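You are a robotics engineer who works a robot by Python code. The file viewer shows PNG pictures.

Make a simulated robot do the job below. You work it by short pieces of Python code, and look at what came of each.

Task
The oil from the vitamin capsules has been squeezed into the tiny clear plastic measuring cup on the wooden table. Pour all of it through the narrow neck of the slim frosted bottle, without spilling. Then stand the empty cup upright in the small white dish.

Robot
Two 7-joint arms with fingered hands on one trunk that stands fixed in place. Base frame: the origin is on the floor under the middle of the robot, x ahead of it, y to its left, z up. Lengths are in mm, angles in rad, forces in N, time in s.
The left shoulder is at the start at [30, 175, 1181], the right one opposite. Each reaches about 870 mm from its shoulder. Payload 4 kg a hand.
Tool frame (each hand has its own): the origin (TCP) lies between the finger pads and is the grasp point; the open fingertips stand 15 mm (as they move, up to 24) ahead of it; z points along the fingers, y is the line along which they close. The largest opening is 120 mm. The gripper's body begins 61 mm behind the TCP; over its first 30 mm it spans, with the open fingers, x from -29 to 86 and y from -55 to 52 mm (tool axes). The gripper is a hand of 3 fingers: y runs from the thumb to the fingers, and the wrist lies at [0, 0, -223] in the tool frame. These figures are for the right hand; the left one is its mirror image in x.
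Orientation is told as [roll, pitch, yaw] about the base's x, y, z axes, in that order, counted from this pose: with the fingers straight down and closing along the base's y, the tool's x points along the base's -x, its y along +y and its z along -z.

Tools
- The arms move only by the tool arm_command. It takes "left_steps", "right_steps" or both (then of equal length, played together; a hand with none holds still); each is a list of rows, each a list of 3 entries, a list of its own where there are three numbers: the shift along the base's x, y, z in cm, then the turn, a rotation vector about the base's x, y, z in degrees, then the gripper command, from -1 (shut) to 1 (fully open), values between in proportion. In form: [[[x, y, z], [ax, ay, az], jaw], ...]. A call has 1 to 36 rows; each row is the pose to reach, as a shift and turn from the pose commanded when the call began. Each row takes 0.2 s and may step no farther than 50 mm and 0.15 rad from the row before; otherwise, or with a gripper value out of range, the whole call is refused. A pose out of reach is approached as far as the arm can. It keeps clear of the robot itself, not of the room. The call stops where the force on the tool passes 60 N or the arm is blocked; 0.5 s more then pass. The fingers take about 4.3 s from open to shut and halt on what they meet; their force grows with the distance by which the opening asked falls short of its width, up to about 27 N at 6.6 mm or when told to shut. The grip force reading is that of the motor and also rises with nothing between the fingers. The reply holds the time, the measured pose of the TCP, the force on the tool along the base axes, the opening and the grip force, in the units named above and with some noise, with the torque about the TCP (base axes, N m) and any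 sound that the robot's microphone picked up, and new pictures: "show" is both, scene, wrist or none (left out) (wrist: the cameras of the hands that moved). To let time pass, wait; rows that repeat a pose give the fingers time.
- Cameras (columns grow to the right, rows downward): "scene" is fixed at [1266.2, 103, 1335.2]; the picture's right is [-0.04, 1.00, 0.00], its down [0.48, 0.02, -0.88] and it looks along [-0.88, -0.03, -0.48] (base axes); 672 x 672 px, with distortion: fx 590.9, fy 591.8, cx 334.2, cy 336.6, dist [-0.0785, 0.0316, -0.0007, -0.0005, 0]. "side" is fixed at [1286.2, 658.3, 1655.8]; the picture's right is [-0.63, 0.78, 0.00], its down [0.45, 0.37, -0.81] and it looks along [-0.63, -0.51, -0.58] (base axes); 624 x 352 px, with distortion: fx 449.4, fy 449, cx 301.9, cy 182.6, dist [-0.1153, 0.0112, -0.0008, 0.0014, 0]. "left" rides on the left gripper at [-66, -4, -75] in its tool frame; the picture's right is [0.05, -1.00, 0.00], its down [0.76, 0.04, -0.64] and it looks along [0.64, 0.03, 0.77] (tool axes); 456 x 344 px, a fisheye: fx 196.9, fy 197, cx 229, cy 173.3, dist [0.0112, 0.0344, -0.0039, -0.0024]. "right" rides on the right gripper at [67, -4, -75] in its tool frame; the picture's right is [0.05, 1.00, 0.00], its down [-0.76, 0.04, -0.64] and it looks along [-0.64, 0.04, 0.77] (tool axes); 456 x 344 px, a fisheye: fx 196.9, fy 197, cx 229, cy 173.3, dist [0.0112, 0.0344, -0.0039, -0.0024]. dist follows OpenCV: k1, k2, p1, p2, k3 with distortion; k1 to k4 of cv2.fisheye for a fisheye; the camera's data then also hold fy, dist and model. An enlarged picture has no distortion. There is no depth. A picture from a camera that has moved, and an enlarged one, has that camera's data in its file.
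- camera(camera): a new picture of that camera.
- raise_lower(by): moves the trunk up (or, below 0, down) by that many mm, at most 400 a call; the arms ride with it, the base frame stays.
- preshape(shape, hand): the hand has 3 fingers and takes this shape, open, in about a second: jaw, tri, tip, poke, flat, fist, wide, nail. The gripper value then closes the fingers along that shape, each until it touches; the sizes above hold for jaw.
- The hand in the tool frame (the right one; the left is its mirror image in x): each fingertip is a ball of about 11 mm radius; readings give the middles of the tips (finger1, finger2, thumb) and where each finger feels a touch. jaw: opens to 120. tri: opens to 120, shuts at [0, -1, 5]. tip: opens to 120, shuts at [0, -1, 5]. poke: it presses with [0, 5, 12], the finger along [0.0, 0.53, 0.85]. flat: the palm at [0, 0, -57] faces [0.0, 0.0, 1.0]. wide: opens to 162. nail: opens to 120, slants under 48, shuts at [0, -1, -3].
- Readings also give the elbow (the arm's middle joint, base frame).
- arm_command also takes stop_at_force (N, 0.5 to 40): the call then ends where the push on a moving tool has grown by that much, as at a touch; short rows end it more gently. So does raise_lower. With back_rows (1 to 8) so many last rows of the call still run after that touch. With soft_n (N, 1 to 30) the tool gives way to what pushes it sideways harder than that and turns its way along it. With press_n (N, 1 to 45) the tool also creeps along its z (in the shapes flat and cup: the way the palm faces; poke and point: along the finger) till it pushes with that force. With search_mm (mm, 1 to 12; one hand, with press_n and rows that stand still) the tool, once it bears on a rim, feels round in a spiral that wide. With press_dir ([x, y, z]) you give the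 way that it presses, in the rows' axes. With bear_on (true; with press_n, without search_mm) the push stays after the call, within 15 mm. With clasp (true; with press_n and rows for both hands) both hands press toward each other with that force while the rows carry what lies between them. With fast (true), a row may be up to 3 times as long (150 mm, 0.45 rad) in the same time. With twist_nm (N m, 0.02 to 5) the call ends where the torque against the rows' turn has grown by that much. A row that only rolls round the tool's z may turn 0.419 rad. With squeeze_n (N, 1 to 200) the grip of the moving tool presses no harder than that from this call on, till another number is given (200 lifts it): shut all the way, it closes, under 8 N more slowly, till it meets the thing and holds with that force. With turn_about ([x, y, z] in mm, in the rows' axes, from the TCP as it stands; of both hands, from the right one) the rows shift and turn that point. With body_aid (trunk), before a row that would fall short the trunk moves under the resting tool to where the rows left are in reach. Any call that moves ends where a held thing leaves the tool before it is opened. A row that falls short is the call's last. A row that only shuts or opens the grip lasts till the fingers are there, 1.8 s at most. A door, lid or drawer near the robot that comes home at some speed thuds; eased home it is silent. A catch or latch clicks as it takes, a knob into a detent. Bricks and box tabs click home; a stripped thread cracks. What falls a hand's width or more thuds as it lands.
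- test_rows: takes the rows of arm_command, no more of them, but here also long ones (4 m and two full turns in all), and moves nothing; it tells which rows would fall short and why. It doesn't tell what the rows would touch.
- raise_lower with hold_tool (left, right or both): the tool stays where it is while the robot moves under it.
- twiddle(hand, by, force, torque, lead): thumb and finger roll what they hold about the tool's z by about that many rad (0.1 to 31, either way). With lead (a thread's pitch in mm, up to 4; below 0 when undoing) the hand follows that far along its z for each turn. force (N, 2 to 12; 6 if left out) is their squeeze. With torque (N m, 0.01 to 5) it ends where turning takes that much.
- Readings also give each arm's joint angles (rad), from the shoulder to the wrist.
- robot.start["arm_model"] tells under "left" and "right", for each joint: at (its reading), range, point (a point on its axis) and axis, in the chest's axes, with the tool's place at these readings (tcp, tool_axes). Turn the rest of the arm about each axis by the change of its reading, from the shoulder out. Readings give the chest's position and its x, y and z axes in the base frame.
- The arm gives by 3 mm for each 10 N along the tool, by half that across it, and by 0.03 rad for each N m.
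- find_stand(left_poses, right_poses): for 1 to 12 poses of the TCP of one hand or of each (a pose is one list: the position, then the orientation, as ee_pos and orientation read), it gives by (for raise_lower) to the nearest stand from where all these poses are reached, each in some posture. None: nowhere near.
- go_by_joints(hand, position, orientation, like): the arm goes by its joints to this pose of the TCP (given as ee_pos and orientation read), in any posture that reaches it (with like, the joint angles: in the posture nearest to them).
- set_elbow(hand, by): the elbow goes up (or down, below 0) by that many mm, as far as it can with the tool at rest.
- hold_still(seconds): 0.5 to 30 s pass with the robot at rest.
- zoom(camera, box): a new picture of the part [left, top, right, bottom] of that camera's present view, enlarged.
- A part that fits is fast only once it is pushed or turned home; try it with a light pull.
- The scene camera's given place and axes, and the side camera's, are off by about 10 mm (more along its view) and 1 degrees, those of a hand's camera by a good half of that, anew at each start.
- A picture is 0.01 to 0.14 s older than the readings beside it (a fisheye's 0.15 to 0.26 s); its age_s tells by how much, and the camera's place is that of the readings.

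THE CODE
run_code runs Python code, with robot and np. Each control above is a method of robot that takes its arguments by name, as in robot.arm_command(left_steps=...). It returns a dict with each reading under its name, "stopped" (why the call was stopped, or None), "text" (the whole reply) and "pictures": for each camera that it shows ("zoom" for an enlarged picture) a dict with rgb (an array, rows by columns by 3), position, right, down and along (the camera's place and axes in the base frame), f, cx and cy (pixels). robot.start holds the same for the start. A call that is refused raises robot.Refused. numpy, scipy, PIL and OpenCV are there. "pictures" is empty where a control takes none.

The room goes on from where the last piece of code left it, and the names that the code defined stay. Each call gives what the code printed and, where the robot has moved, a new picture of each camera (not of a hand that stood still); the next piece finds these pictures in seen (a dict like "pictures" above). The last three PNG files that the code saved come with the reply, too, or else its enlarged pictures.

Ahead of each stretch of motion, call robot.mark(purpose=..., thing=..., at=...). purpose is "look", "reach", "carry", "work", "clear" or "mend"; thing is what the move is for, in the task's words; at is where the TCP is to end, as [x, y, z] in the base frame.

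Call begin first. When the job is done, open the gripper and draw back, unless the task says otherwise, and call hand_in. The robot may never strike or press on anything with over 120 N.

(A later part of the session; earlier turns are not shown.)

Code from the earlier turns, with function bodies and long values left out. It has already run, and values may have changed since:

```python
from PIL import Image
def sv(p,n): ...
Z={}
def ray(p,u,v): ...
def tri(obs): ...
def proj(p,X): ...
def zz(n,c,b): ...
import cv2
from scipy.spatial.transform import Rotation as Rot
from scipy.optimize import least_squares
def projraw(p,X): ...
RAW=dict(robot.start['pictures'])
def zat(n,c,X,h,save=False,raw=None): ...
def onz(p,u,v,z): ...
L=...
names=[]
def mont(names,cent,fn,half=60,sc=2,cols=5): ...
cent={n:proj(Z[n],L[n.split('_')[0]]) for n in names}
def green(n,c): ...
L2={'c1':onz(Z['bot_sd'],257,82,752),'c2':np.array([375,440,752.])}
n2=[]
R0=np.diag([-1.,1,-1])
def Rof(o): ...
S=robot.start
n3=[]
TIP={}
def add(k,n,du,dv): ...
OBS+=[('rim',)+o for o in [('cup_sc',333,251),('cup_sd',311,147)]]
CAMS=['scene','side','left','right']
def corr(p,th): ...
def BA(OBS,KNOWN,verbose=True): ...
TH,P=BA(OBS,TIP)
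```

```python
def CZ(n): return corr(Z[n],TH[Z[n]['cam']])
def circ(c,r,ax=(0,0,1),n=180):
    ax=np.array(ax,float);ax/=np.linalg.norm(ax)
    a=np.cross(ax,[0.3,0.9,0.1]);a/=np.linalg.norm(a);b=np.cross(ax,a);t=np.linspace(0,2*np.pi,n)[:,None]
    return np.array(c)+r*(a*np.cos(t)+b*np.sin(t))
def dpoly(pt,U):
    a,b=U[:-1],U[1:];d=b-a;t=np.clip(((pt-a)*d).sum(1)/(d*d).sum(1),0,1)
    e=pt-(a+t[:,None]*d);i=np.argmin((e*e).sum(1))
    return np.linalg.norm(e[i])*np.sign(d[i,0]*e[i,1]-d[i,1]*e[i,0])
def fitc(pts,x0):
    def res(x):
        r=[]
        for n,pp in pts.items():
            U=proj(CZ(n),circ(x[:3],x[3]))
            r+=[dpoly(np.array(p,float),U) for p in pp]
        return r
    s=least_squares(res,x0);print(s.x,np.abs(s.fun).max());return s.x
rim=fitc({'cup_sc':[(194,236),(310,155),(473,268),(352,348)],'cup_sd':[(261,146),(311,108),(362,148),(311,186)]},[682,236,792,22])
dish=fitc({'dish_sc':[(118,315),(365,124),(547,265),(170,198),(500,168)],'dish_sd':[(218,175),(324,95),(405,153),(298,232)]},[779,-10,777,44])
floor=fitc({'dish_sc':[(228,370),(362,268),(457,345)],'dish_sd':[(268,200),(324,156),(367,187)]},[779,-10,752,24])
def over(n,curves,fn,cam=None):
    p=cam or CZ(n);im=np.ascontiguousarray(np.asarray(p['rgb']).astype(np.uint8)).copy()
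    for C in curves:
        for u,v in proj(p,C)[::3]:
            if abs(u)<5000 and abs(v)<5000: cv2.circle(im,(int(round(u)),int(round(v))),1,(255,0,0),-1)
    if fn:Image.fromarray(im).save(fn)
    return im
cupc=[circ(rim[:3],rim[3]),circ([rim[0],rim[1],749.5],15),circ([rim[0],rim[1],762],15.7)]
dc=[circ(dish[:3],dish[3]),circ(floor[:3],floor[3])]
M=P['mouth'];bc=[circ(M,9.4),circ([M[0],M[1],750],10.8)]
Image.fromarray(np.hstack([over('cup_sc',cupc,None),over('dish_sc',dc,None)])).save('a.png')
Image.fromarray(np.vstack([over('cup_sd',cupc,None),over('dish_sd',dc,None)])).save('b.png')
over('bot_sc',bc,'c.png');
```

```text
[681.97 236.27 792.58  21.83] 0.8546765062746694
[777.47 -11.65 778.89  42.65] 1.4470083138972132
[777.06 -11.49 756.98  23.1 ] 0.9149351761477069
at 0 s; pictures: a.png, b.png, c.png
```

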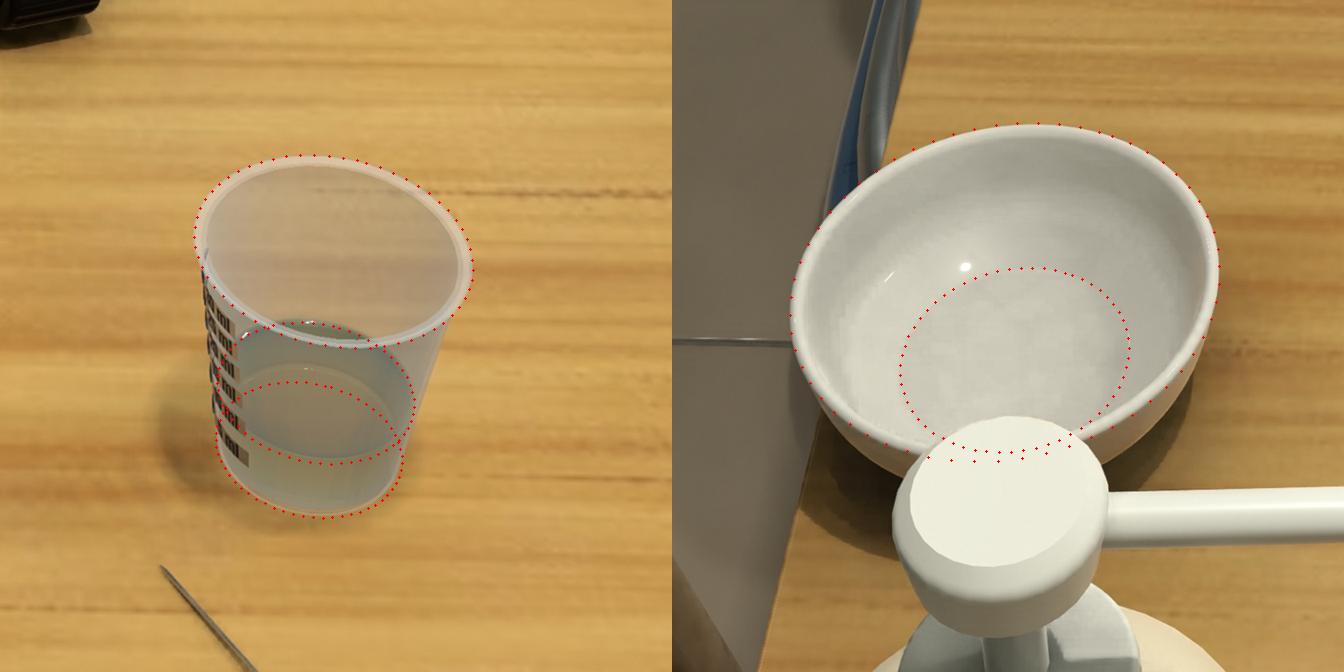

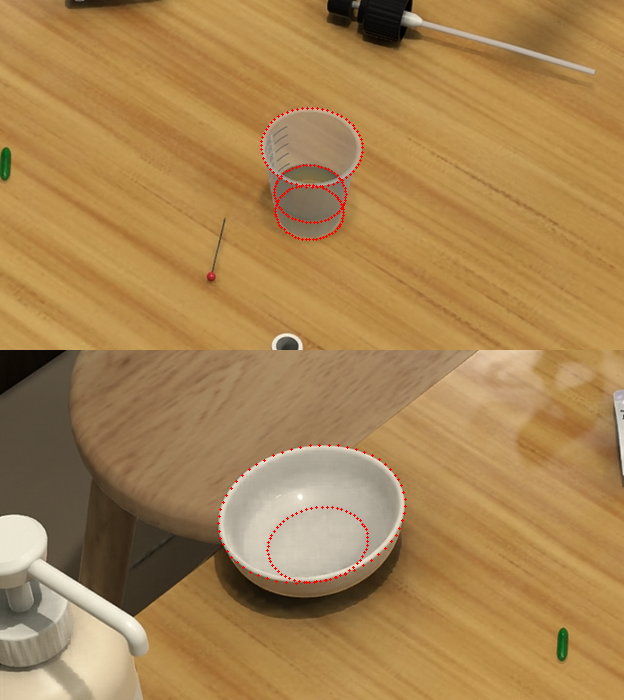

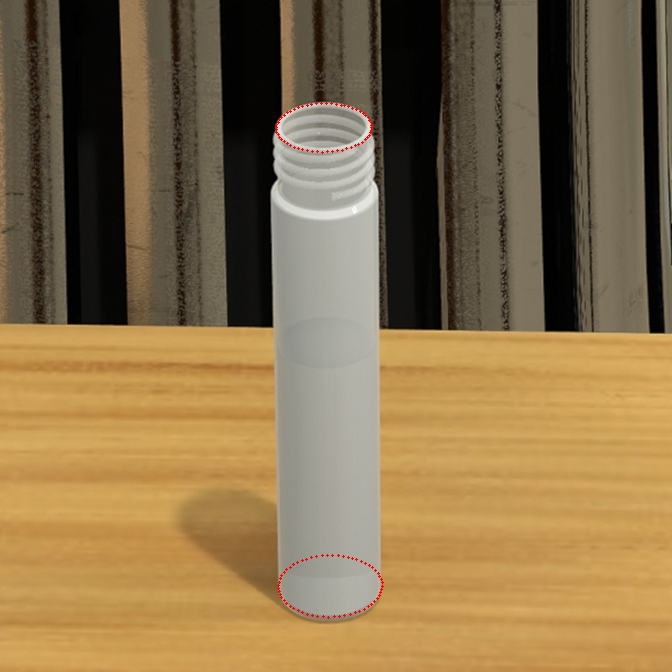

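```python
AM=robot.start['arm_model']
def fk(h,q,chest=(0.4,-0.3,1180.9)):
    m=AM[h];R=np.eye(3);t=np.zeros(3);pts=[];axs=[]
    for i in range(7):
        p=np.array(m['point'][i]);a=np.array(m['axis'][i]);a=a/np.linalg.norm(a)
        pts.append(R@p+t+chest);axs.append(R@a)
        Ri=cv2.Rodrigues(a*(q[i]-m['at'][i]))[0]
        t=R@(p-Ri@p)+t;R=R@Ri
    return R@np.array(m['tcp'])+t+chest,R@np.array(m['tool_axes']).T,np.array(pts),np.array(axs)
def rv(R): return Rot.from_matrix(R).as_rotvec()
def ik(h,X,R,q0,cz=1180.9,it=40,cen=0.0):
    lo,hi=np.array(AM[h]['range']).T;q=np.array(q0,float)
    for _ in range(it):
        x,Rr,pts,axs=fk(h,q,np.array([.4,-.3,cz]))
        e=np.r_[(X-x)/300,rv(R@Rr.T)]
        J=np.vstack([np.cross(axs,x-pts).T/300,axs.T])
        Ji=J.T@np.linalg.inv(J@J.T+1e-3*np.eye(6))
        s=(q-(lo+hi)/2)/((hi-lo)/2)
        dq=Ji@e-cen*(np.eye(7)-np.linalg.pinv(J)@J)@(s**5)
        n=np.abs(dq).max()
        if n>.3:dq*=.3/n
        q=np.clip(q+dq,lo,hi)
        if n<1e-3:break
    x,Rr,pts,axs=fk(h,q,np.array([.4,-.3,cz]))
    return q,np.linalg.norm(X-x)+300*np.linalg.norm(rv(R@Rr.T)),pts
def Rg(h,head,p):
    a,p=np.radians([head,p]);f=np.array([np.cos(a),np.sin(a),0]);u=np.array([0,0,1.])
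    z=f*np.cos(p)-u*np.sin(p);top=f*np.sin(p)+u*np.cos(p)
    x=-top if h=='left' else top
    return np.stack([x,np.cross(z,x),z],1)
CUP=np.array([682,236.3,749.5]);DISH=np.array([777.3,-11.6,757]);M=P['mouth'].copy()
p0=50
for h,heads in [('left',range(-60,-181,-15)),('right',range(60,181,15))]:
  for cz in [1181,1060]:
    for hd in heads:
        Rr=Rg(h,hd,p0);f=np.array([np.cos(np.radians(hd)),np.sin(np.radians(hd)),0])
        lip=Rr.T@(f*21+[0,0,14])+[0,0,10]
        q=AM[h]['at'];lo,hi=np.array(AM[h]['range']).T;out=[];mg=9;er=0
        if h=='right': q=list(q);q[6]+=np.pi
        for hh in np.linspace(0,hd,5): q,e,_=ik(h,M+[30,0,30],Rg(h,hh,p0),q,cz,cen=.1)
        for t in [0,30,60,80,100,115]:
            Rr=Rg(h,hd,p0+t);q,e,pts=ik(h,M+[0,0,5]-Rr@lip,Rr,q,cz,cen=.1)
            mg=min(mg,np.minimum(q-lo,hi-q).min());er=max(er,e)
            if t in(0,115):out.append((q,pts[3].round()))
        print(h,cz,hd,round(mg,2),round(er,1),*out[0],*out[1])
```

```text
left 1181 -60 0.0 133.5 [ 0.18  0.93 -0.06  2.09 -1.18 -0.41  1.46] [ 314.  282. 1322.] [-0.41  2.04 -0.54  0.09 -0.47  2.01  0.9 ] [ 297.   23. 1048.]
left 1181 -75 0.0 239.9 [-0.09  1.01 -0.41  1.93 -1.67 -0.69  1.87] [ 330.  214. 1325.] [-0.88  2.06 -2.01  0.86 -2.31 -1.87  3.  ] [ 247.  -72. 1119.]
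left 1181 -90 0.0 211.6 [-0.28  1.18 -0.7   1.75 -1.79 -1.02  1.92] [ 342.  147. 1300.] [-1.17  2.06 -1.71  1.16 -2.46 -1.53  3.  ] [ 179. -120. 1127.]
left 1181 -105 0.0 186.4 [-0.34  1.31 -0.83  1.56 -1.89 -1.24  1.91] [ 348.  118. 1270.] [-1.42  2.06 -1.49  1.41 -2.51 -1.21  3.  ] [ 110. -146. 1129.]
left 1181 -120 0.0 169.4 [-0.34  1.4  -0.88  1.35 -2.01 -1.38  1.87] [ 352.  106. 1243.] [-1.63  2.06 -1.31  1.64 -2.5  -0.89  3.  ] [  47. -155. 1127.]
left 1181 -135 0.0 159.3 [-0.34  1.49 -0.93  1.14 -2.11 -1.52  1.82] [ 354.   97. 1215.] [-1.8   2.06 -1.15  1.85 -2.44 -0.55  3.  ] [  -3. -153. 1120.]
left 1181 -150 0.0 39.6 [-0.34  1.58 -0.98  0.93 -2.18 -1.64  1.75] [ 354.   90. 1187.] [-1.72  2.06 -0.92  2.01 -0.84  0.17  1.33] [  16. -153. 1114.]
left 1181 -165 0.25 0.0 [-0.34  1.68 -1.05  0.72 -2.23 -1.76  1.65] [ 351.   83. 1159.] [-1.22  1.71 -0.62  2.17  1.03 -0.98 -1.  ] [ 162. -131. 1214.]
left 1181 -180 0.16 0.0 [-0.34  1.76 -1.16  0.54 -2.24 -1.85  1.53] [ 346.   76. 1135.] [-0.99  1.65 -0.6   2.27  0.65 -1.37 -0.95] [ 226.  -94. 1218.]
left 1060 -60 0.0 112.0 [ 0.72  0.73  0.72  2.2  -1.12  0.14  1.35] [ 226.  387. 1229.] [-0.62  1.77 -0.92  0.47 -0.19  2.01  0.73] [ 308.  -10. 1035.]
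left 1060 -75 0.14 0.0 [ 0.95  1.    1.07  2.04 -1.    0.57  0.9 ] [ 224.  435. 1140.] [-0.81  1.59 -0.69  0.95 -0.45  1.87  0.79] [ 276.  -47. 1104.]
left 1060 -90 0.38 0.0 [ 0.9   1.09  1.09  1.86 -0.82  0.82  0.51] [ 243.  427. 1116.] [-0.9   1.47 -0.57  1.25 -0.66  1.63  0.87] [ 252.  -59. 1149.]
left 1060 -105 0.0 69.1 [-0.52  1.1  -1.    1.67 -1.98 -1.38  2.02] [ 309.  102. 1230.] [-1.45  2.06 -1.6   1.54 -2.6  -1.24  3.  ] [ 102. -149. 1013.]
left 1060 -120 0.0 50.9 [-0.49  1.18 -1.    1.47 -2.1  -1.52  1.95] [ 322.   97. 1204.] [-1.63  2.06 -1.44  1.78 -2.59 -0.89  2.99] [  47. -156. 1010.]
left 1060 -135 0.0 44.2 [-0.47  1.26 -0.99  1.27 -2.2  -1.64  1.87] [ 331.   90. 1179.] [-1.78  2.06 -1.33  2.01 -2.42 -0.54  2.79] [   3. -155. 1006.]
left 1060 -150 0.18 0.0 [-0.46  1.35 -1.01  1.08 -2.28 -1.76  1.76] [ 338.   81. 1152.] [-1.75  1.88 -1.12  2.22 -1.14  0.07  1.36] [   7. -159. 1059.]
left 1060 -165 0.14 0.0 [-0.47  1.44 -1.06  0.91 -2.33 -1.86  1.62] [ 340.   68. 1127.] [-1.66  1.77 -1.04  2.39  0.57 -0.5  -0.47] [  31. -158. 1094.]
left 1060 -180 0.05 0.0 [-0.5   1.52 -1.13  0.79 -2.37 -1.93  1.45] [ 338.   51. 1107.] [-1.32  1.47 -0.9   2.51  0.46 -1.12 -0.76] [ 139. -119. 1179.]
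right 1181 60 0.0 178.7 [-0.17  1.06 -0.09  2.06 -0.73 -0.45  1.33] [ 333. -175. 1323.] [-0.61  2.02 -0.35  0.13 -0.38  2.01  1.09] [ 270.   29. 1069.]
right 1181 75 0.06 105.2 [ 0.31  1.13  0.41  1.92 -1.32  0.02  1.4 ] [ 334. -293. 1259.] [-0.71  1.93 -0.26  0.33 -0.66  1.93  0.96] [ 264.   51. 1106.]
right 1181 90 0.0 101.3 [ 0.56  1.33  0.77  1.75 -1.01  0.49  0.69] [ 322. -339. 1180.] [-0.71  2.06 -0.45  0.03 -0.73  2.01  0.69] [ 252.   47. 1066.]
right 1181 105 0.0 231.7 [-0.52  1.35 -0.72  1.54 -1.8  -1.12  2.07] [ 328.  -56. 1275.] [-1.28  2.06 -1.79  0.93 -2.43 -1.6   3.  ] [ 150.  134. 1135.]
right 1181 120 0.0 201.8 [-0.52  1.45 -0.8   1.32 -1.92 -1.3   2.05] [ 332.  -45. 1243.] [-1.55  2.06 -1.52  1.23 -2.52 -1.25  3.  ] [  71.  153. 1133.]
right 1181 135 0.0 179.6 [-0.49  1.56 -0.85  1.06 -2.03 -1.47  2.03] [ 336.  -43. 1210.] [-1.78  2.06 -1.33  1.49 -2.52 -0.9   3.  ] [   4.  154. 1127.]
right 1181 150 0.0 166.7 [-0.45  1.67 -0.9   0.75 -2.11 -1.64  2.01] [ 339.  -47. 1169.] [-1.94  2.06 -1.16  1.72 -2.46 -0.55  3.  ] [ -44.  145. 1118.]
right 1181 165 0.0 1676.1 [-0.27  1.87 -1.14  0.13 -1.97 -1.9   2.1 ] [ 341.  -88. 1093.] [ 2.25  2.06 -0.93  0.03 -1.66 -1.85  3.  ] [-171. -305.  947.]
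right 1181 180 0.13 29.9 [-0.46  1.83 -1.15  0.41 -2.1  -1.88  1.77] [ 330.  -37. 1127.] [-1.36  1.71 -0.59  2.05  0.97 -0.96 -1.09] [ 117.  146. 1219.]
right 1060 60 0.03 219.9 [-0.05  0.72  0.17  2.17 -0.7  -0.15  1.33] [ 275. -235. 1280.] [-0.72  1.77 -0.44  0.33 -0.39  1.94  0.97] [ 280.   46. 1038.]
right 1060 75 0.0 161.5 [ 0.41  0.89  0.69  2.03 -0.91  0.25  1.12] [ 293. -324. 1205.] [-0.75  1.9  -0.74  0.17 -0.35  2.01  0.69] [ 270.   50. 1001.]
right 1060 90 0.0 35.4 [ 0.57  1.11  0.96  1.85 -0.89  0.63  0.77] [ 304. -353. 1133.] [-0.89  1.85 -0.78  0.42 -0.42  2.01  0.59] [ 248.   77. 1029.]
right 1060 105 0.31 0.0 [ 0.51  1.19  0.97  1.65 -0.72  0.88  0.4 ] [ 320. -333. 1115.] [-1.06  1.62 -0.56  0.99 -0.66  1.7   0.73] [ 208.  103. 1112.]
right 1060 120 0.54 0.0 [ 0.39  1.24  0.91  1.43 -0.6   1.11  0.09] [ 338. -296. 1110.] [-1.12  1.47 -0.43  1.33 -0.91  1.47  0.87] [ 189.  100. 1163.]
right 1060 135 0.67 0.0 [ 0.23  1.28  0.8   1.2  -0.49  1.34 -0.2 ] [ 353. -246. 1111.] [-1.14  1.35 -0.35  1.62 -1.19  1.3   1.03] [ 179.   90. 1200.]
right 1060 150 0.45 0.0 [ 0.04  1.34  0.63  0.93 -0.4   1.56 -0.49] [ 361. -185. 1108.] [-1.17  1.26 -0.34  1.87 -1.49  1.17  1.22] [ 168.   80. 1227.]
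right 1060 165 0.21 0.0 [-0.14  1.45  0.46  0.62 -0.34  1.8  -0.78] [ 358. -118. 1088.] [-1.2   1.21 -0.39  2.09 -1.85  1.08  1.45] [ 159.   74. 1242.]
right 1060 180 0.01 12.0 [-0.25  1.59  0.5   0.36 -0.51  2.   -1.01] [ 347.  -69. 1060.] [-1.02  1.13 -0.3   2.26 -2.3   1.25  1.57] [ 203.   33. 1256.]
at 0 s; pictures: none, as the robot has not moved
```

```python
def fdir(a): return np.array([np.cos(np.radians(a)),np.sin(np.radians(a)),0])
UP=np.array([0,0,1.])
def Rtilt(pd,t): return Rot.from_rotvec(np.cross(UP,fdir(pd))*np.radians(t)).as_matrix()
h='left';lo,hi=np.array(AM[h]['range']).T
for cz in [1100,1050,1000]:
  for pd in [-90,-105,-120]:
    for off in [0,15,30]:
        hd=pd+off;Rr0=Rg(h,hd,p0);lip=Rr0.T@(fdir(pd)*21+[0,0,14])+[0,0,10]
        q=[.9,1.09,1.09,1.86,-.82,.82,.51];out=[];mg=9;er=0
        for t in [0,30,60,80,100,115]:
            Rr=Rtilt(pd,t)@Rr0;q,e,pts=ik(h,M+[0,0,5]-Rr@lip,Rr,q,cz,cen=.1)
            mg=min(mg,np.minimum(q-lo,hi-q).min());er=max(er,e)
            if t in(60,115):out.append((q,pts[3].round()))
        print(cz,pd,off,round(mg,2),round(er,1),*out[0],*out[1],pts[5].round())
  for nm,X,hd in [('cup',CUP,-20),('dish',DISH,-14)]:
    Rr=Rg(h,hd,p0);q,e,pts=ik(h,X+[0,0,30]-Rr[:,2]*10,Rr,AM[h]['at'],cz,cen=.0);print(nm,q,round(e,1),pts[3].round())
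zat('soap_sc','scene',[900,10,930],90,True);zat('soap_sd','side',[900,10,880],100,True);
```

```text
1100 -90 0 0.38 0.0 [-0.06  0.93  0.4   1.74 -1.08  1.19  1.14] [ 315.  206. 1273.] [-0.85  1.55 -0.52  1.19 -0.67  1.63  0.92] [ 263.  -58. 1160.] [ 466. -161.  951.]
1100 -90 15 0.5 0.0 [-0.16  0.86  0.28  1.89 -1.22  1.04  1.5 ] [ 299.  190. 1299.] [-0.9   1.49 -0.48  1.37 -0.82  1.5   1.23] [ 250.  -65. 1181.] [ 428. -159.  946.]
1100 -90 30 0.41 0.0 [-0.95  0.97 -0.65  2.01 -0.73  0.45  1.5 ] [ 216.   20. 1331.] [-1.1   1.57 -0.65  1.51 -0.75  1.29  1.43] [ 202. -104. 1172.] [ 392. -152.  933.]
1100 -105 0 0.56 0.0 [-0.03  0.91  0.44  1.8  -1.2   1.15  0.97] [ 312.  214. 1276.] [-0.9   1.44 -0.42  1.47 -0.92  1.45  1.05] [ 249.  -59. 1198.] [ 409. -153.  951.]
1100 -105 15 0.6 0.0 [-0.08  0.84  0.36  1.96 -1.37  1.    1.35] [ 298.  211. 1298.] [-0.93  1.39 -0.39  1.63 -1.09  1.36  1.39] [ 240.  -60. 1213.] [ 372. -141.  946.]
1100 -105 30 0.46 0.0 [-0.23  0.79  0.19  2.1  -1.59  0.87  1.82] [ 283.  184. 1319.] [-1.    1.41 -0.41  1.76 -1.22  1.29  1.73] [ 223.  -74. 1214.] [ 339. -126.  933.]
1100 -120 0 0.69 0.0 [-0.04  0.87  0.41  1.86 -1.27  1.06  0.79] [ 306.  216. 1286.] [-0.93  1.35 -0.35  1.73 -1.19  1.32  1.2 ] [ 239.  -54. 1227.] [ 356. -131.  951.]
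1100 -120 15 0.53 0.0 [-0.    0.81  0.42  2.02 -1.5   0.94  1.18] [ 294.  231. 1298.] [-0.94  1.32 -0.33  1.88 -1.39  1.28  1.57] [ 235.  -52. 1237.] [ 324. -110.  946.]
1100 -120 30 0.4 0.0 [-0.03  0.77  0.35  2.16 -1.8   0.86  1.67] [ 286.  228. 1309.] [-0.97  1.34 -0.34  1.99 -1.58  1.28  1.95] [ 228.  -60. 1233.] [295. -86. 933.]
cup [ 0.43  1.11  0.22  1.36 -0.26  0.05  0.96] 0.0 [ 319.  330. 1168.]
dish [-0.21  1.59 -0.18  0.56 -0.27  0.38  1.7 ] 0.0 [ 356.  102. 1081.]
1050 -90 0 0.38 0.0 [-0.05  0.84  0.47  1.73 -1.03  1.28  1.08] [ 298.  215. 1246.] [-0.92  1.45 -0.58  1.26 -0.65  1.63  0.85] [ 249.  -60. 1146.] [ 466. -161.  951.]
1050 -90 15 0.49 0.0 [-0.1   0.77  0.41  1.88 -1.17  1.16  1.43] [ 283.  211. 1266.] [-0.96  1.39 -0.52  1.44 -0.81  1.52  1.17] [ 236.  -61. 1168.] [ 428. -159.  946.]
1050 -90 30 0.4 0.0 [-0.45  0.71  0.01  2.01 -1.2   0.91  1.76] [ 250.  152. 1302.] [-1.04  1.39 -0.54  1.58 -0.91  1.4   1.46] [ 214.  -76. 1174.] [ 392. -152.  933.]
1050 -105 0 0.55 0.0 [-0.04  0.82  0.48  1.79 -1.11  1.22  0.9 ] [ 293.  220. 1252.] [-0.96  1.33 -0.46  1.53 -0.91  1.46  0.98] [ 234.  -54. 1185.] [ 409. -153.  951.]
1050 -105 15 0.61 0.0 [-0.03  0.75  0.48  1.95 -1.29  1.09  1.26] [ 279.  228. 1267.] [-0.97  1.27 -0.4   1.7  -1.09  1.39  1.33] [ 226.  -49. 1203.] [ 372. -141.  946.]
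1050 -105 30 0.46 0.0 [-0.14  0.69  0.35  2.09 -1.48  0.98  1.68] [ 264.  213. 1287.] [-1.02  1.27 -0.42  1.83 -1.24  1.32  1.67] [ 213.  -58. 1207.] [ 339. -126.  933.]
1050 -120 0 0.66 0.0 [-0.02  0.78  0.49  1.85 -1.19  1.14  0.71] [ 287.  226. 1258.] [-0.96  1.22 -0.37  1.79 -1.19  1.34  1.13] [ 225.  -40. 1216.] [ 356. -131.  951.]
1050 -120 15 0.53 0.0 [ 0.05  0.72  0.54  2.02 -1.39  1.02  1.07] [ 274.  247. 1267.] [-0.96  1.18 -0.33  1.94 -1.39  1.31  1.5 ] [ 223.  -33. 1228.] [ 324. -110.  946.]
1050 -120 30 0.39 0.0 [-0.    0.66  0.45  2.16 -1.64  0.89  1.51] [ 259.  243. 1284.] [-0.99  1.18 -0.34  2.06 -1.58  1.31  1.87] [ 217.  -38. 1228.] [295. -86. 933.]
cup [ 0.39  0.99  0.19  1.42 -0.19  0.1   0.96] 0.0 [ 309.  326. 1157.]
dish [-0.25  1.46 -0.19  0.69 -0.28  0.38  1.72] 0.0 [ 356.  105. 1079.]
1000 -90 0 0.36 0.0 [-0.07  0.76  0.49  1.69 -0.95  1.36  1.01] [ 280.  217. 1219.] [-0.98  1.37 -0.66  1.3  -0.63  1.64  0.77] [ 232.  -60. 1126.] [ 466. -161.  951.]
1000 -90 15 0.47 0.0 [-0.07  0.7   0.51  1.85 -1.11  1.26  1.35] [ 266.  223. 1232.] [-1.01  1.29 -0.57  1.48 -0.8   1.54  1.09] [ 220.  -56. 1151.] [ 428. -159.  946.]
1000 -90 30 0.4 0.0 [-0.22  0.64  0.35  1.98 -1.23  1.14  1.7 ] [ 247.  202. 1254.] [-1.07  1.27 -0.55  1.63 -0.94  1.45  1.41] [ 204.  -62. 1161.] [ 392. -152.  933.]
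1000 -105 0 0.53 0.0 [-0.05  0.73  0.52  1.76 -1.03  1.3   0.82] [ 275.  224. 1223.] [-1.01  1.23 -0.51  1.57 -0.9   1.48  0.9 ] [ 217.  -47. 1168.] [ 409. -153.  951.]
1000 -105 15 0.58 0.0 [-0.    0.67  0.57  1.92 -1.2   1.18  1.17] [ 260.  239. 1235.] [-1.01  1.16 -0.43  1.74 -1.09  1.42  1.25] [ 211.  -36. 1188.] [ 372. -141.  946.]
1000 -105 30 0.49 0.0 [-0.05  0.61  0.51  2.07 -1.38  1.08  1.55] [ 244.  235. 1250.] [-1.05  1.14 -0.42  1.88 -1.25  1.36  1.59] [ 201.  -38. 1195.] [ 339. -126.  933.]
1000 -120 0 0.62 0.0 [-0.03  0.7   0.54  1.82 -1.1   1.22  0.62] [ 268.  232. 1229.] [-1.    1.1  -0.39  1.82 -1.18  1.38  1.05] [ 209.  -24. 1201.] [ 356. -131.  951.]
1000 -120 15 0.54 0.0 [ 0.07  0.64  0.63  1.98 -1.28  1.1   0.96] [ 253.  256. 1236.] [-0.98  1.04 -0.32  1.98 -1.39  1.35  1.41] [ 210.   -9. 1215.] [ 324. -110.  946.]
1000 -120 30 0.4 0.0 [ 0.06  0.57  0.59  2.13 -1.49  0.96  1.36] [ 235.  259. 1251.] [-0.99  1.03 -0.32  2.11 -1.59  1.35  1.77] [ 206.   -8. 1218.] [295. -86. 933.]
cup [ 0.34  0.88  0.17  1.46 -0.14  0.16  0.96] 0.0 [ 296.  320. 1142.]
dish [-0.28  1.35 -0.18  0.75 -0.29  0.43  1.72] 0.0 [ 352.  109. 1065.]
at 0 s; pictures: soap_sc.png, soap_sd.png
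```

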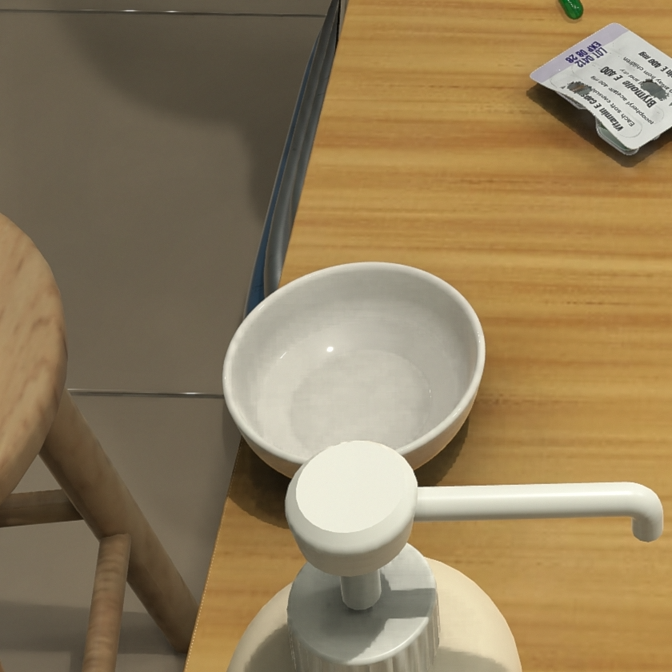

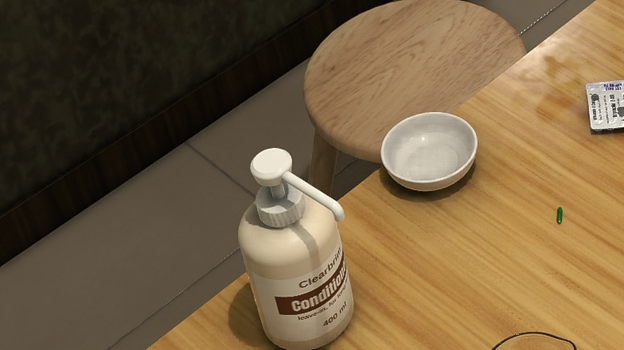

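```python
def triC(obs):
    A=np.zeros((3,3));b=np.zeros(3);R=[]
    for n,u,v in obs:
        o,d=ray(CZ(n),u,v);Mx=np.eye(3)-np.outer(d,d);A+=Mx;b+=Mx@o;R.append((o,Mx))
    x=np.linalg.solve(A,b)
    return x,[float(np.linalg.norm(Mx@(x-o)).round(2)) for o,Mx in R]
print('pump',triC([('soap_sc',349,486),('soap_sd',271,162)]),'nozzle',triC([('soap_sc',648,535),('soap_sd',339,218)]))
CMD={'left':[np.array([545.5,293.2,1135.6]),R0.copy()],'right':[np.array([481.2,-164,1150.5]),R0.copy()]}
JAW={'left':1.,'right':1.}
def ease(n):
    s=np.arange(1,n+1)/n;return s*s*(3-2*s)
def seg(X0,Ra,j0,X1,Rb,j1,n,e=True):
    w=rv(Rb@Ra.T)
    return [(X0+(X1-X0)*s,Rot.from_rotvec(w*s).as_matrix()@Ra,j0+(j1-j0)*s) for s in (ease(n) if e else np.arange(1,n+1)/n)]
def rows(h,poses):
    X0,Ra=CMD[h]
    return [[[float(v) for v in (X-X0)/10],[float(v) for v in np.degrees(rv(R@Ra.T))],float(j)] for X,R,j in poses]
def brief(r,h='left'):
    print('t',r['clock'],'stopped',r['stopped'])
    for k in ['ee_pos','orientation','contact_force','opening','gripper_force','fingertips','joint angles','elbow']:print(' ',k,r[h+'_'+k])
    print('  chest',r.get('chest position'),' cmd',CMD[h][0],'rot err',np.degrees(rv(Rof(r[h+'_orientation'])@CMD[h][1].T)))
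    for l in r['text'].splitlines():
        if any(w in l for w in('touch','sound','feel','short')):print('  ',l)
def go(left=None,right=None,**kw):
    a={}
    if left:a['left_steps']=rows('left',left)
    if right:a['right_steps']=rows('right',right)
    r=robot.arm_command(**a,**kw)
    for h,p in(('left',left),('right',right)):
        if p:
            JAW[h]=p[-1][2]
            CMD[h]=[np.array(r[h+'_ee_pos']),Rof(r[h+'_orientation'])] if r['stopped'] else [p[-1][0].copy(),p[-1][1].copy()]
    brief(r);return r
jw=lambda mm:mm/60-1
HG=-25
RG=Rg('left',HG,p0)
G=CUP+[0,0,30]+fdir(HG)*2.5-RG[:,2]*12
PRE=G-RG[:,2]*45+[0,0,10]
print(G,PRE)
robot.mark(purpose='reach',thing='tiny clear plastic measuring cup',at=[float(v) for v in G])
r=robot.raise_lower(by=-100)
for h in CMD:CMD[h][0][2]-=100
brief(r)
n=14
Lp=seg(*CMD['left'],1,PRE,RG,jw(66),n)
Rp=seg(*CMD['right'],1,CMD['right'][0]+[-50,-230,0],R0,1,n)
print(robot.test_rows(left_steps=rows('left',Lp),right_steps=rows('right',Rp))['text'])
r=go(Lp,Rp)
```

```text
pump (array([946.4 ,  23.71, 929.04]), [0.6, 0.6]) nozzle (array([942.53,  89.99, 911.53]), [0.55, 0.55])
[677.28 238.5  788.69] [651.06 250.73 833.16]
t 1.8 stopped None
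  ee_pos [545.1, 293.2, 1035.6]
  orientation [0.0, 0.001, -0.002]
  contact_force [-0.2, 0.3, -0.1]
  opening 119.7
  gripper_force 0.1
  fingertips [[-15.1, 70.5, 5.4], [14.3, 71.0, 4.6], [0.1, -71.8, 2.7]]
  joint angles [-0.054, 0.59, -0.246, 1.274, -0.222, 1.246, 1.489]
  elbow [244.6, 262.3, 1324.2]
  chest [-0.3, -0.6, 1082.4]  cmd [ 545.5  293.2 1035.6] rot err [ 0.    0.06 -0.11]
every row is in reach
left fingertips at the last pose, as now bent (base frame): [[694.0, 309.0, 839.0], [673.0, 319.0, 820.0], [622.0, 185.0, 831.0]]
right fingertips at the last pose, as now bent (base frame): [[416.0, -324.0, 1046.0], [446.0, -324.0, 1046.0], [431.0, -466.0, 1048.0]]
t 5.1 stopped None
  ee_pos [650.6, 250.4, 832.3]
  orientation [0.0, -0.696, -0.432]
  contact_force [-0.5, 0.4, -0.1]
  opening 65.0
  gripper_force 0.2
  fingertips [[-15.6, 42.4, 4.5], [15.0, 43.0, 5.6], [0.1, -44.5, 2.8]]
  joint angles [0.497, 0.923, 0.295, 1.51, -0.141, 0.141, 0.768]
  elbow [285.0, 355.7, 1202.7]
  chest [-0.2, -0.6, 1082.3]  cmd [651.06 250.73 833.16] rot err [0.05 0.11 0.25]
at 5 s; pictures: scene, right, left, side
```

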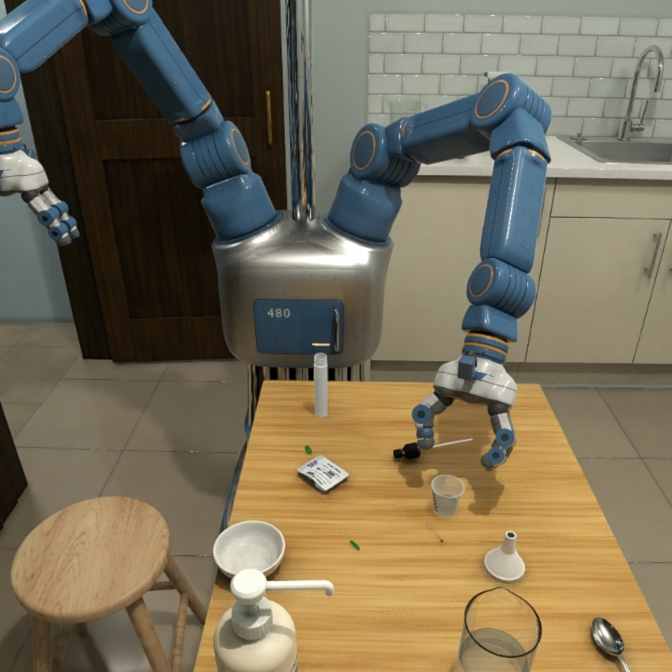

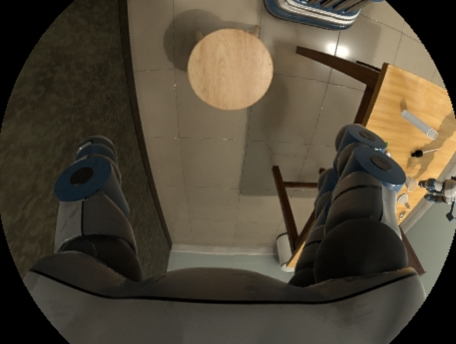

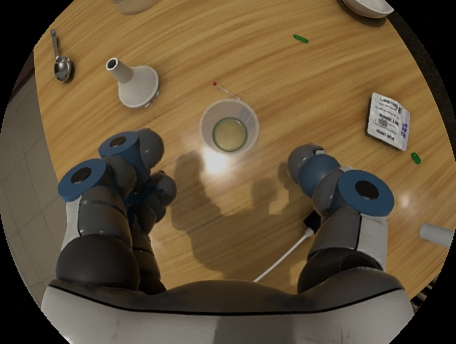

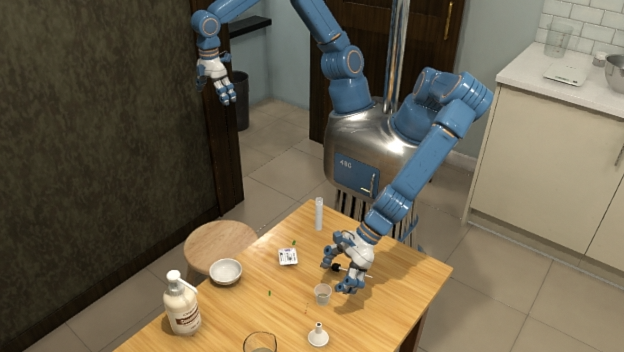

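```python
def camB(p): return np.stack([p['right'],p['down'],p['along']],1)
pl=seen['left'];Rm=Rof(r['left_orientation']);Xm=np.array(r['left_ee_pos'])
print('cam in tool',Rm.T@(pl['position']-Xm));
p_=RAW['left'];Rs=Rof(S['left_orientation']);print(Rs.T@(p_['position']-np.array(S['left_ee_pos'])), np.degrees(rv((Rm.T@camB(pl))@(Rs.T@camB(p_)).T)))
n4=[]
for k in ['g1','g2','pin','fun','rim']:
    n=k+'_L1';zat(n,'left',P[k],40 if k=='rim' else 30,raw=corr(pl,TH['left']));n4.append(n);cent[n]=proj(CZ(n),P[k])
mont(n4[:4],cent,'m.png',half=50)
over('rim_L1',cupc,'a.png')
n5=[]
for i,t in enumerate(r['left_fingertips']):
    TIP['m%d'%i]=Xm+Rm@np.array(t)
T=[]
for c in ['scene','side']:
    for k in ['m0','m1','m2']:
        n=k+'_'+c;zat(n,c,TIP[k],60 if c=='scene' else 40);p=CZ(n);cent[n]=proj(p,TIP[k]);n5.append(n)
        im=np.ascontiguousarray(Z[n]['rgb']).astype(np.uint8).copy()
        for u,v in proj(p,circ(TIP[k],11 if k!='m2' else 12,TIP[k]-p['position'],40)):cv2.circle(im,(int(round(u)),int(round(v))),0,(255,0,0),-1)
        Z[n]['rgb']=im
mont(n5,cent,'m2.png',half=75,sc=2,cols=3)
```

```text
cam in tool [-66.04  -5.13 -75.53]
[-65.23  -4.47 -75.67] [ 0.17 -0.06  0.23]
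at 5 s; pictures: m.png, a.png, m2.png
```

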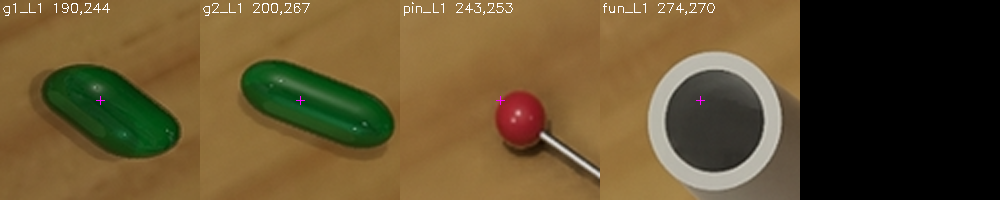

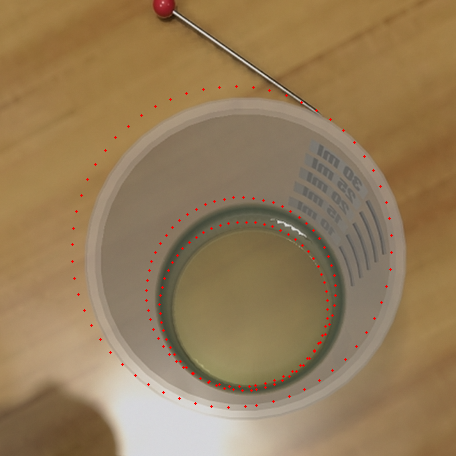

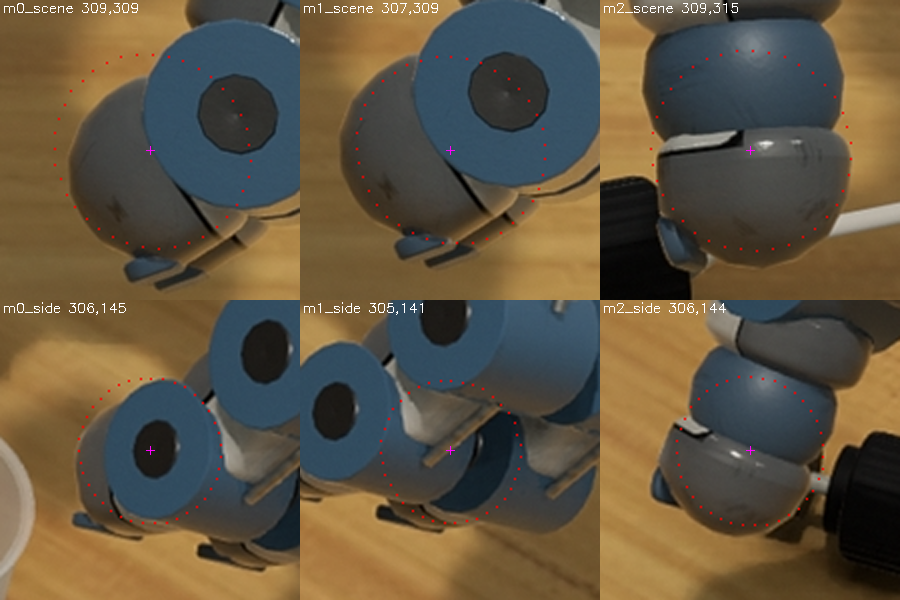

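```python
for k in ['g1','g2']:OBS.append((k,k+'_L1',*green(k+'_L1',cent[k+'_L1'])))
add('pin','pin_L1',10,8.5);add('fun','fun_L1',7.3,10.3)
OBS=[o for o in OBS if o[0]!='rim']
for n,d in [('cup_sc',(0,0)),('cup_sd',(0,0)),('rim_L1',(13.5,11.5))]:OBS.append(('rim',n,*(proj(CZ(n),rim[:3])+d)))
add('m0','m0_scene',7,7);add('m2','m2_scene',2,8);add('m0','m0_side',-2,6);add('m2','m2_side',-5,5)
TH,P=BA(OBS,TIP)
rim=fitc({'cup_sc':[(194,236),(310,155),(473,268),(352,348)],'cup_sd':[(261,146),(311,108),(362,148),(311,186)],'rim_L1':[(86,258),(405,258),(245,98),(245,419)]},[682,236,792,22])
dish=fitc({'dish_sc':[(118,315),(365,124),(547,265),(170,198),(500,168)],'dish_sd':[(218,175),(324,95),(405,153),(298,232)]},[779,-10,777,44])
floor=fitc({'dish_sc':[(228,370),(362,268),(457,345)],'dish_sd':[(268,200),(324,156),(367,187)]},[779,-10,752,24])
rr=robot.camera(camera='left');print(rr['text']);print(rr['pictures']['left']['position'],pl['position'])
```

```text
g1 g1_scene [-0.    0.02]
g2 g2_scene [-0.11 -0.04]
g1 g1_side [-0.07  0.08]
g2 g2_side [-0.06 -0.02]
g1 g1_left [-0.1   0.09]
g1 g1_right [ 0.11 -0.06]
g2 g2_right [0.12 0.15]
l0 l0_scene [ 0.07 -0.03]
l0 l0_side [-0.12  0.07]
l2 l2_scene [ 0.14 -0.09]
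l2 l2_side [-0.05  0.01]
r1 r1_scene [0.19 0.25]
r1 r1_side [-0.23 -0.2 ]
r2 r2_scene [-0.15  0.  ]
r2 r2_side [0.2  0.01]
c1 c1_scene [ 0.14 -0.09]
c2 c2_scene [0.09 0.76]
c1 c1_side [-0.85 -0.1 ]
c2 c2_side [-0.62 -0.13]
c1 c1_left [-0.88  0.01]
c2 c2_left [-0.15 -0.4 ]
c1 c1_right [ 0.42 -0.3 ]
c2 c2_right [ 1.22 -0.26]
tube tube_left [ 0.05 -0.09]
pin pin_scene [0.03 0.07]
pin pin_side [-0.   -0.09]
tube tube_scene [ 0.08 -0.21]
tube tube_side [0.11 0.05]
tube tube_right [-0.38 -0.05]
fun fun_scene [-0.01  0.08]
fun fun_side [ 0.12 -0.05]
mouth bot_sc [-0.08  0.06]
mouth bot_sd [0.16 0.05]
mouth bot_l [0.22 0.09]
mouth bot_r [0.06 0.1 ]
g1 g1_L1 [ 0.14 -0.12]
g2 g2_L1 [-0.18  0.18]
pin pin_L1 [-0.03  0.04]
fun fun_L1 [ 0.06 -0.16]
rim cup_sc [-0.03  0.02]
rim cup_sd [-0.   -0.02]
rim rim_L1 [-0.08  0.03]
m0 m0_scene [-0.06 -0.02]
m2 m2_scene [-0.1  -0.16]
m0 m0_side [ 0.01 -0.01]
m2 m2_side [0.06 0.15]
c1 [364.47 -47.87 748.86] [1.47 1.1  1.58]
c2 [366.35 449.37 748.16] [1.57 1.09 1.68]
fun [775.4  294.74 805.13] [0.73 0.66 0.76]
g1 [562.29  44.49 753.05] [0.8  0.67 0.9 ]
g2 [744.88 114.52 751.6 ] [0.68 0.68 0.81]
l0 [ 560.49  364.35 1130.08] [0.68 0.57 0.61]
l2 [ 545.85  220.89 1131.36] [0.64 0.5  0.52]
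m0 [682.24 283.32 838.7 ] [0.65 0.57 0.66]
m2 [634.27 209.1  829.88] [0.63 0.54 0.65]
mouth [464.95  59.96 861.07] [0.9  0.62 0.82]
pin [735.05 224.69 751.23] [0.73 0.65 0.85]
r1 [ 495.17  -93.71 1145.49] [0.7  0.6  0.57]
r2 [ 481.86 -234.84 1146.92] [0.78 0.73 0.68]
rim [679.89 235.97 792.5 ] [0.75 0.61 0.84]
tube [540.83 295.96 760.85] [0.89 0.65 0.98]
[[-0.59  4.74  4.42  0.07  0.6   0.35]
 [-1.    2.69  3.09 -0.36  0.31  0.26]
 [-0.74  1.48  0.86 -0.57 -0.12  0.3 ]
 [ 3.45  5.37  2.35 -0.22  0.12  0.21]] 15.401808490143765
[679.81 235.93 792.42  21.75] 1.1161788744246346
[775.29 -11.58 778.53  42.61] 1.3274879393430374
[774.81 -11.43 756.66  23.07] 0.7287891404690484
taken
[650.5 244.8 932.6] [650.5 244.8 932.6]
at 5 s; pictures: none, as the robot has not moved
```

```python
CUP=np.array([679.8,235.9,749.5]);DISH=np.array([775.1,-11.5,756.7]);M=P['mouth'].copy()
G=CUP+[0,0,30.2]+fdir(HG)*2.5-RG[:,2]*6.3-RG[:,1]*0.5
robot.mark(purpose='reach',thing='tiny clear plastic measuring cup',at=[float(v) for v in G])
r=go(seg(*CMD['left'],JAW['left'],G,RG,jw(54),6)+[(G,RG,-1)]*2,squeeze_n=4)
print(r['text'])
zat('g_sc','scene',CUP+[0,0,30],50,True);zat('g_sd','side',CUP+[0,0,30],50,True);zz('g_l','left',[150,95,310,255])
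```

```text
t 8.2 stopped None
  ee_pos [677.3, 236.8, 784.7]
  orientation [-0.002, -0.696, -0.432]
  contact_force [0.2, 0.2, 0.7]
  opening 31.8
  gripper_force 3.2
  fingertips [[-16.3, 28.3, 5.6], [15.0, 26.0, 5.0], [-0.5, -28.6, 3.4]]
  joint angles [0.461, 1.093, 0.278, 1.335, -0.143, 0.147, 0.754]
  elbow [313.5, 339.5, 1149.3]
  chest [-0.1, -0.6, 1082.3]  cmd [678.18 236.1  784.53] rot err [-0.03  0.15  0.17]
   left_touch: [[-13.6, 19.6, 1.8], [10.3, 17.9, 6.1], [-0.5, -18.1, 2.3]]
clock: 8.2
left_ee_pos: [677.3, 236.8, 784.7]
left_orientation: [-0.002, -0.696, -0.432]
left_contact_force: [0.2, 0.2, 0.7]
left_mean force: [-0.18, -0.04, 0.13]
left_ft_torque: [0.0, 0.0, 0.02]
left_opening: 31.8
left_gripper_force: 3.2
left_shape: jaw
left_fingertips: [[-16.3, 28.3, 5.6], [15.0, 26.0, 5.0], [-0.5, -28.6, 3.4]]
left_touch: [[-13.6, 19.6, 1.8], [10.3, 17.9, 6.1], [-0.5, -18.1, 2.3]]
left_joint angles: [0.461, 1.093, 0.278, 1.335, -0.143, 0.147, 0.754]
left_elbow: [313.5, 339.5, 1149.3]
right_ee_pos: [431.9, -393.7, 1050.0]
right_orientation: [0.001, 0.002, -0.001]
right_contact_force: [0.4, -0.2, 1.3]
right_mean force: [0.41, -0.06, 0.09]
right_ft_torque: [0.0, 0.0, 0.03]
right_opening: 120.2
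right_gripper_force: 0.0
right_shape: jaw
right_fingertips: [[15.0, 69.4, 4.9], [-15.1, 69.6, 5.3], [0.1, -71.3, 2.9]]
right_joint angles: [0.047, 0.276, -0.361, 1.609, -0.25, 1.15, -1.871]
right_elbow: [153.6, -302.4, 1369.3]
left joints allow a turn about the tool's z of: [4.538, -3.316]
trunk travel left (down, up): [-143.0, 397.0]
chest position: [-0.1, -0.6, 1082.3]
chest axes: [[1.0, 0.0, -0.0005], [0.0, 1.0, 0.0], [0.0005, 0.0, 1.0]]
at 8 s; pictures: scene, left, side, g_sc.png, g_sd.png, g_l.png
```

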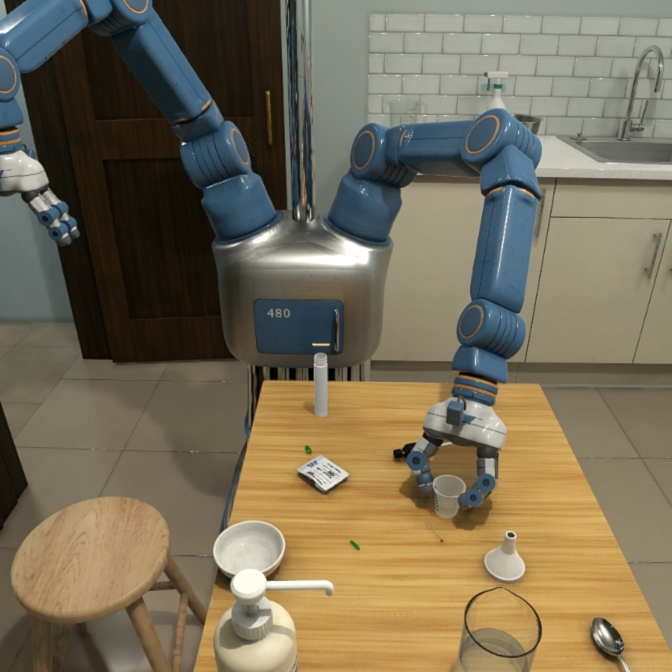

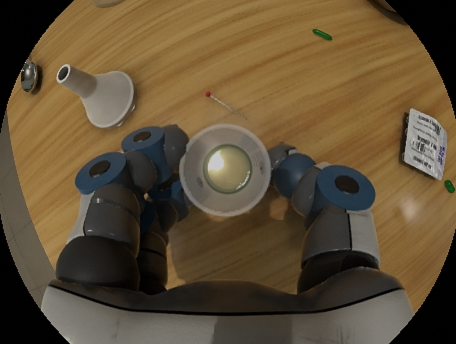

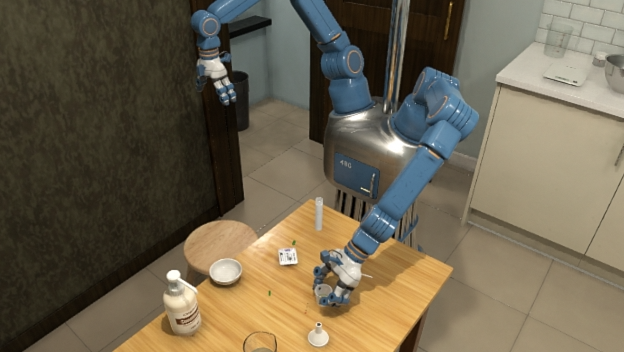

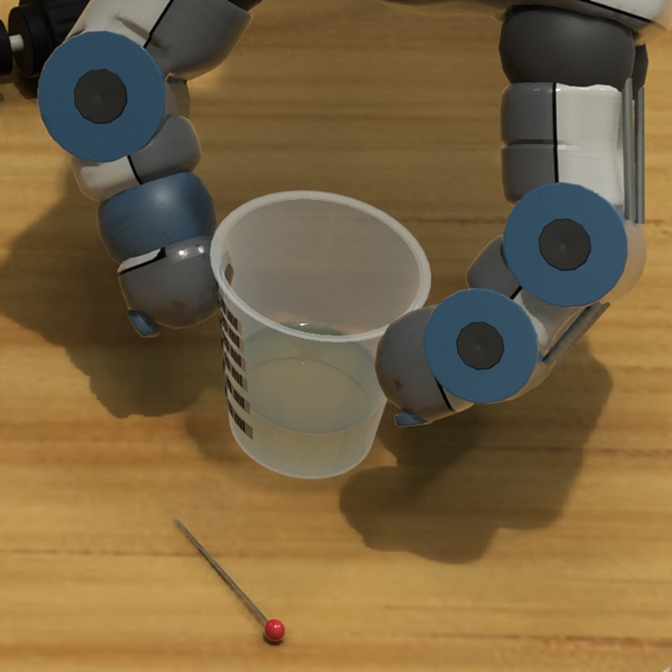

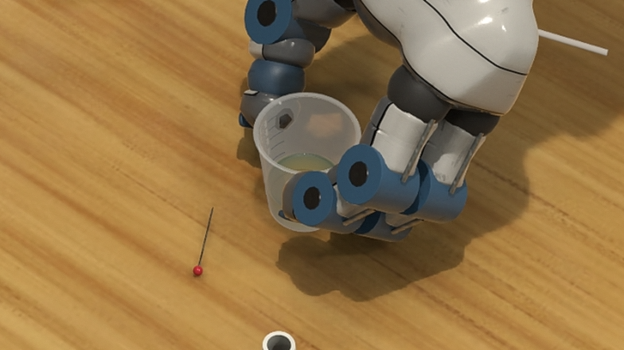

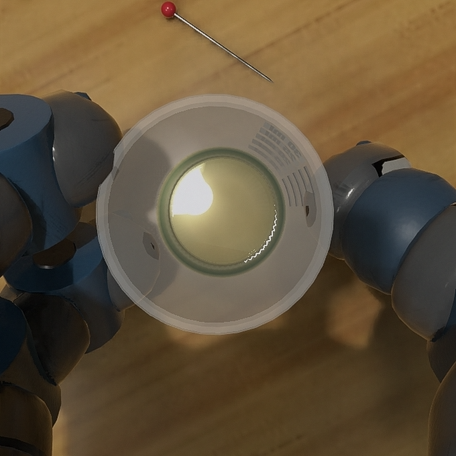

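```python
cupc=[circ(rim[:3],rim[3]),circ([rim[0],rim[1],749.5],14.5),circ([rim[0],rim[1],763],15.6)]
Image.fromarray(np.hstack([over('g_sc',cupc,None)[100:556],over('g_l',cupc,None)])).save('a.png')
xs=np.arange(-21,21,.35);zs=np.arange(2,43,.25);XX,YY,ZZ=np.meshgrid(xs,xs,zs,indexing='ij')
ins=np.hypot(XX,YY)<13.8+(ZZ-2)/41*6.4;cx_,cz_=XX[ins],ZZ[ins];dv=.35*.35*.25/1000
print('vol',(cz_<13.5).sum()*dv,'full',len(cz_)*dv)
print([(t,round((((cz_-43)*np.cos(np.radians(t))-(cx_-20.2)*np.sin(np.radians(t)))<0).sum()*dv,2)) for t in range(40,86,3)])
RIMT=RG.T@(rim[:3]-G);AXT=RG.T@UP
PD=-100;HD=-90;RP0=Rg('left',HD,p0)
LIPT=RIMT+RP0.T@fdir(PD)*21.75
print(RIMT,AXT,LIPT)
def pp(t,back,up,lat=0):
    R=Rtilt(PD,t)@RP0
    return (M-fdir(PD)*back+UP*up+fdir(PD+90)*lat-R@LIPT,R,-1)
def bez(Ps,s):
    Ps=[np.array(p,float) for p in Ps]
    while len(Ps)>1:Ps=[a+(b-a)*s for a,b in zip(Ps[:-1],Ps[1:])]
    return Ps[0]
X1,R1,_=pp(20,22,30)
n=20;carry=[]
for s in ease(n):
    sy=np.clip((s-.1)/.9,0,1);st=np.clip((s-.7)/.3,0,1)
    carry.append((bez([G,G+[0,0,130],X1+[40,90,10],X1],s),Rtilt(PD,20*st)@Rg('left',HG+(HD-HG)*sy,p0),-1))
def chk(ps):
    a=[tuple(CMD['left'])]+list(ps)
    print('max step',max(np.linalg.norm(b[0]-c[0]) for b,c in zip(a[:-1],a[1:])),max(np.linalg.norm(rv(b[1]@c[1].T)) for b,c in zip(a[:-1],a[1:])))
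chk(carry)
print(robot.test_rows(left_steps=rows('left',carry+[pp(t,2,5) for t in range(30,126,8)]))['text'])
```

```text
vol 7.79345 full 37.57840625
[(40, np.float64(19.69)), (43, np.float64(18.06)), (46, np.float64(16.34)), (49, np.float64(14.52)), (52, np.float64(12.57)), (55, np.float64(10.62)), (58, np.float64(8.81)), (61, np.float64(7.1)), (64, np.float64(5.54)), (67, np.float64(4.12)), (70, np.float64(2.87)), (73, np.float64(1.79)), (76, np.float64(0.89)), (79, np.float64(0.24)), (82, np.float64(0.0)), (85, np.float64(0.0))]
[-6.26  0.53 -5.05] [-0.64  0.   -0.77] [-22.67  -3.25   8.72]
max step 23.81910747304726 0.11277571368602494
every row is in reach
left fingertips at the last pose, as now bent (base frame): [[493.0, 52.0, 878.0], [488.0, 60.0, 908.0], [438.0, 68.0, 885.0]]
at 8 s; pictures: scene, side, a.png
```

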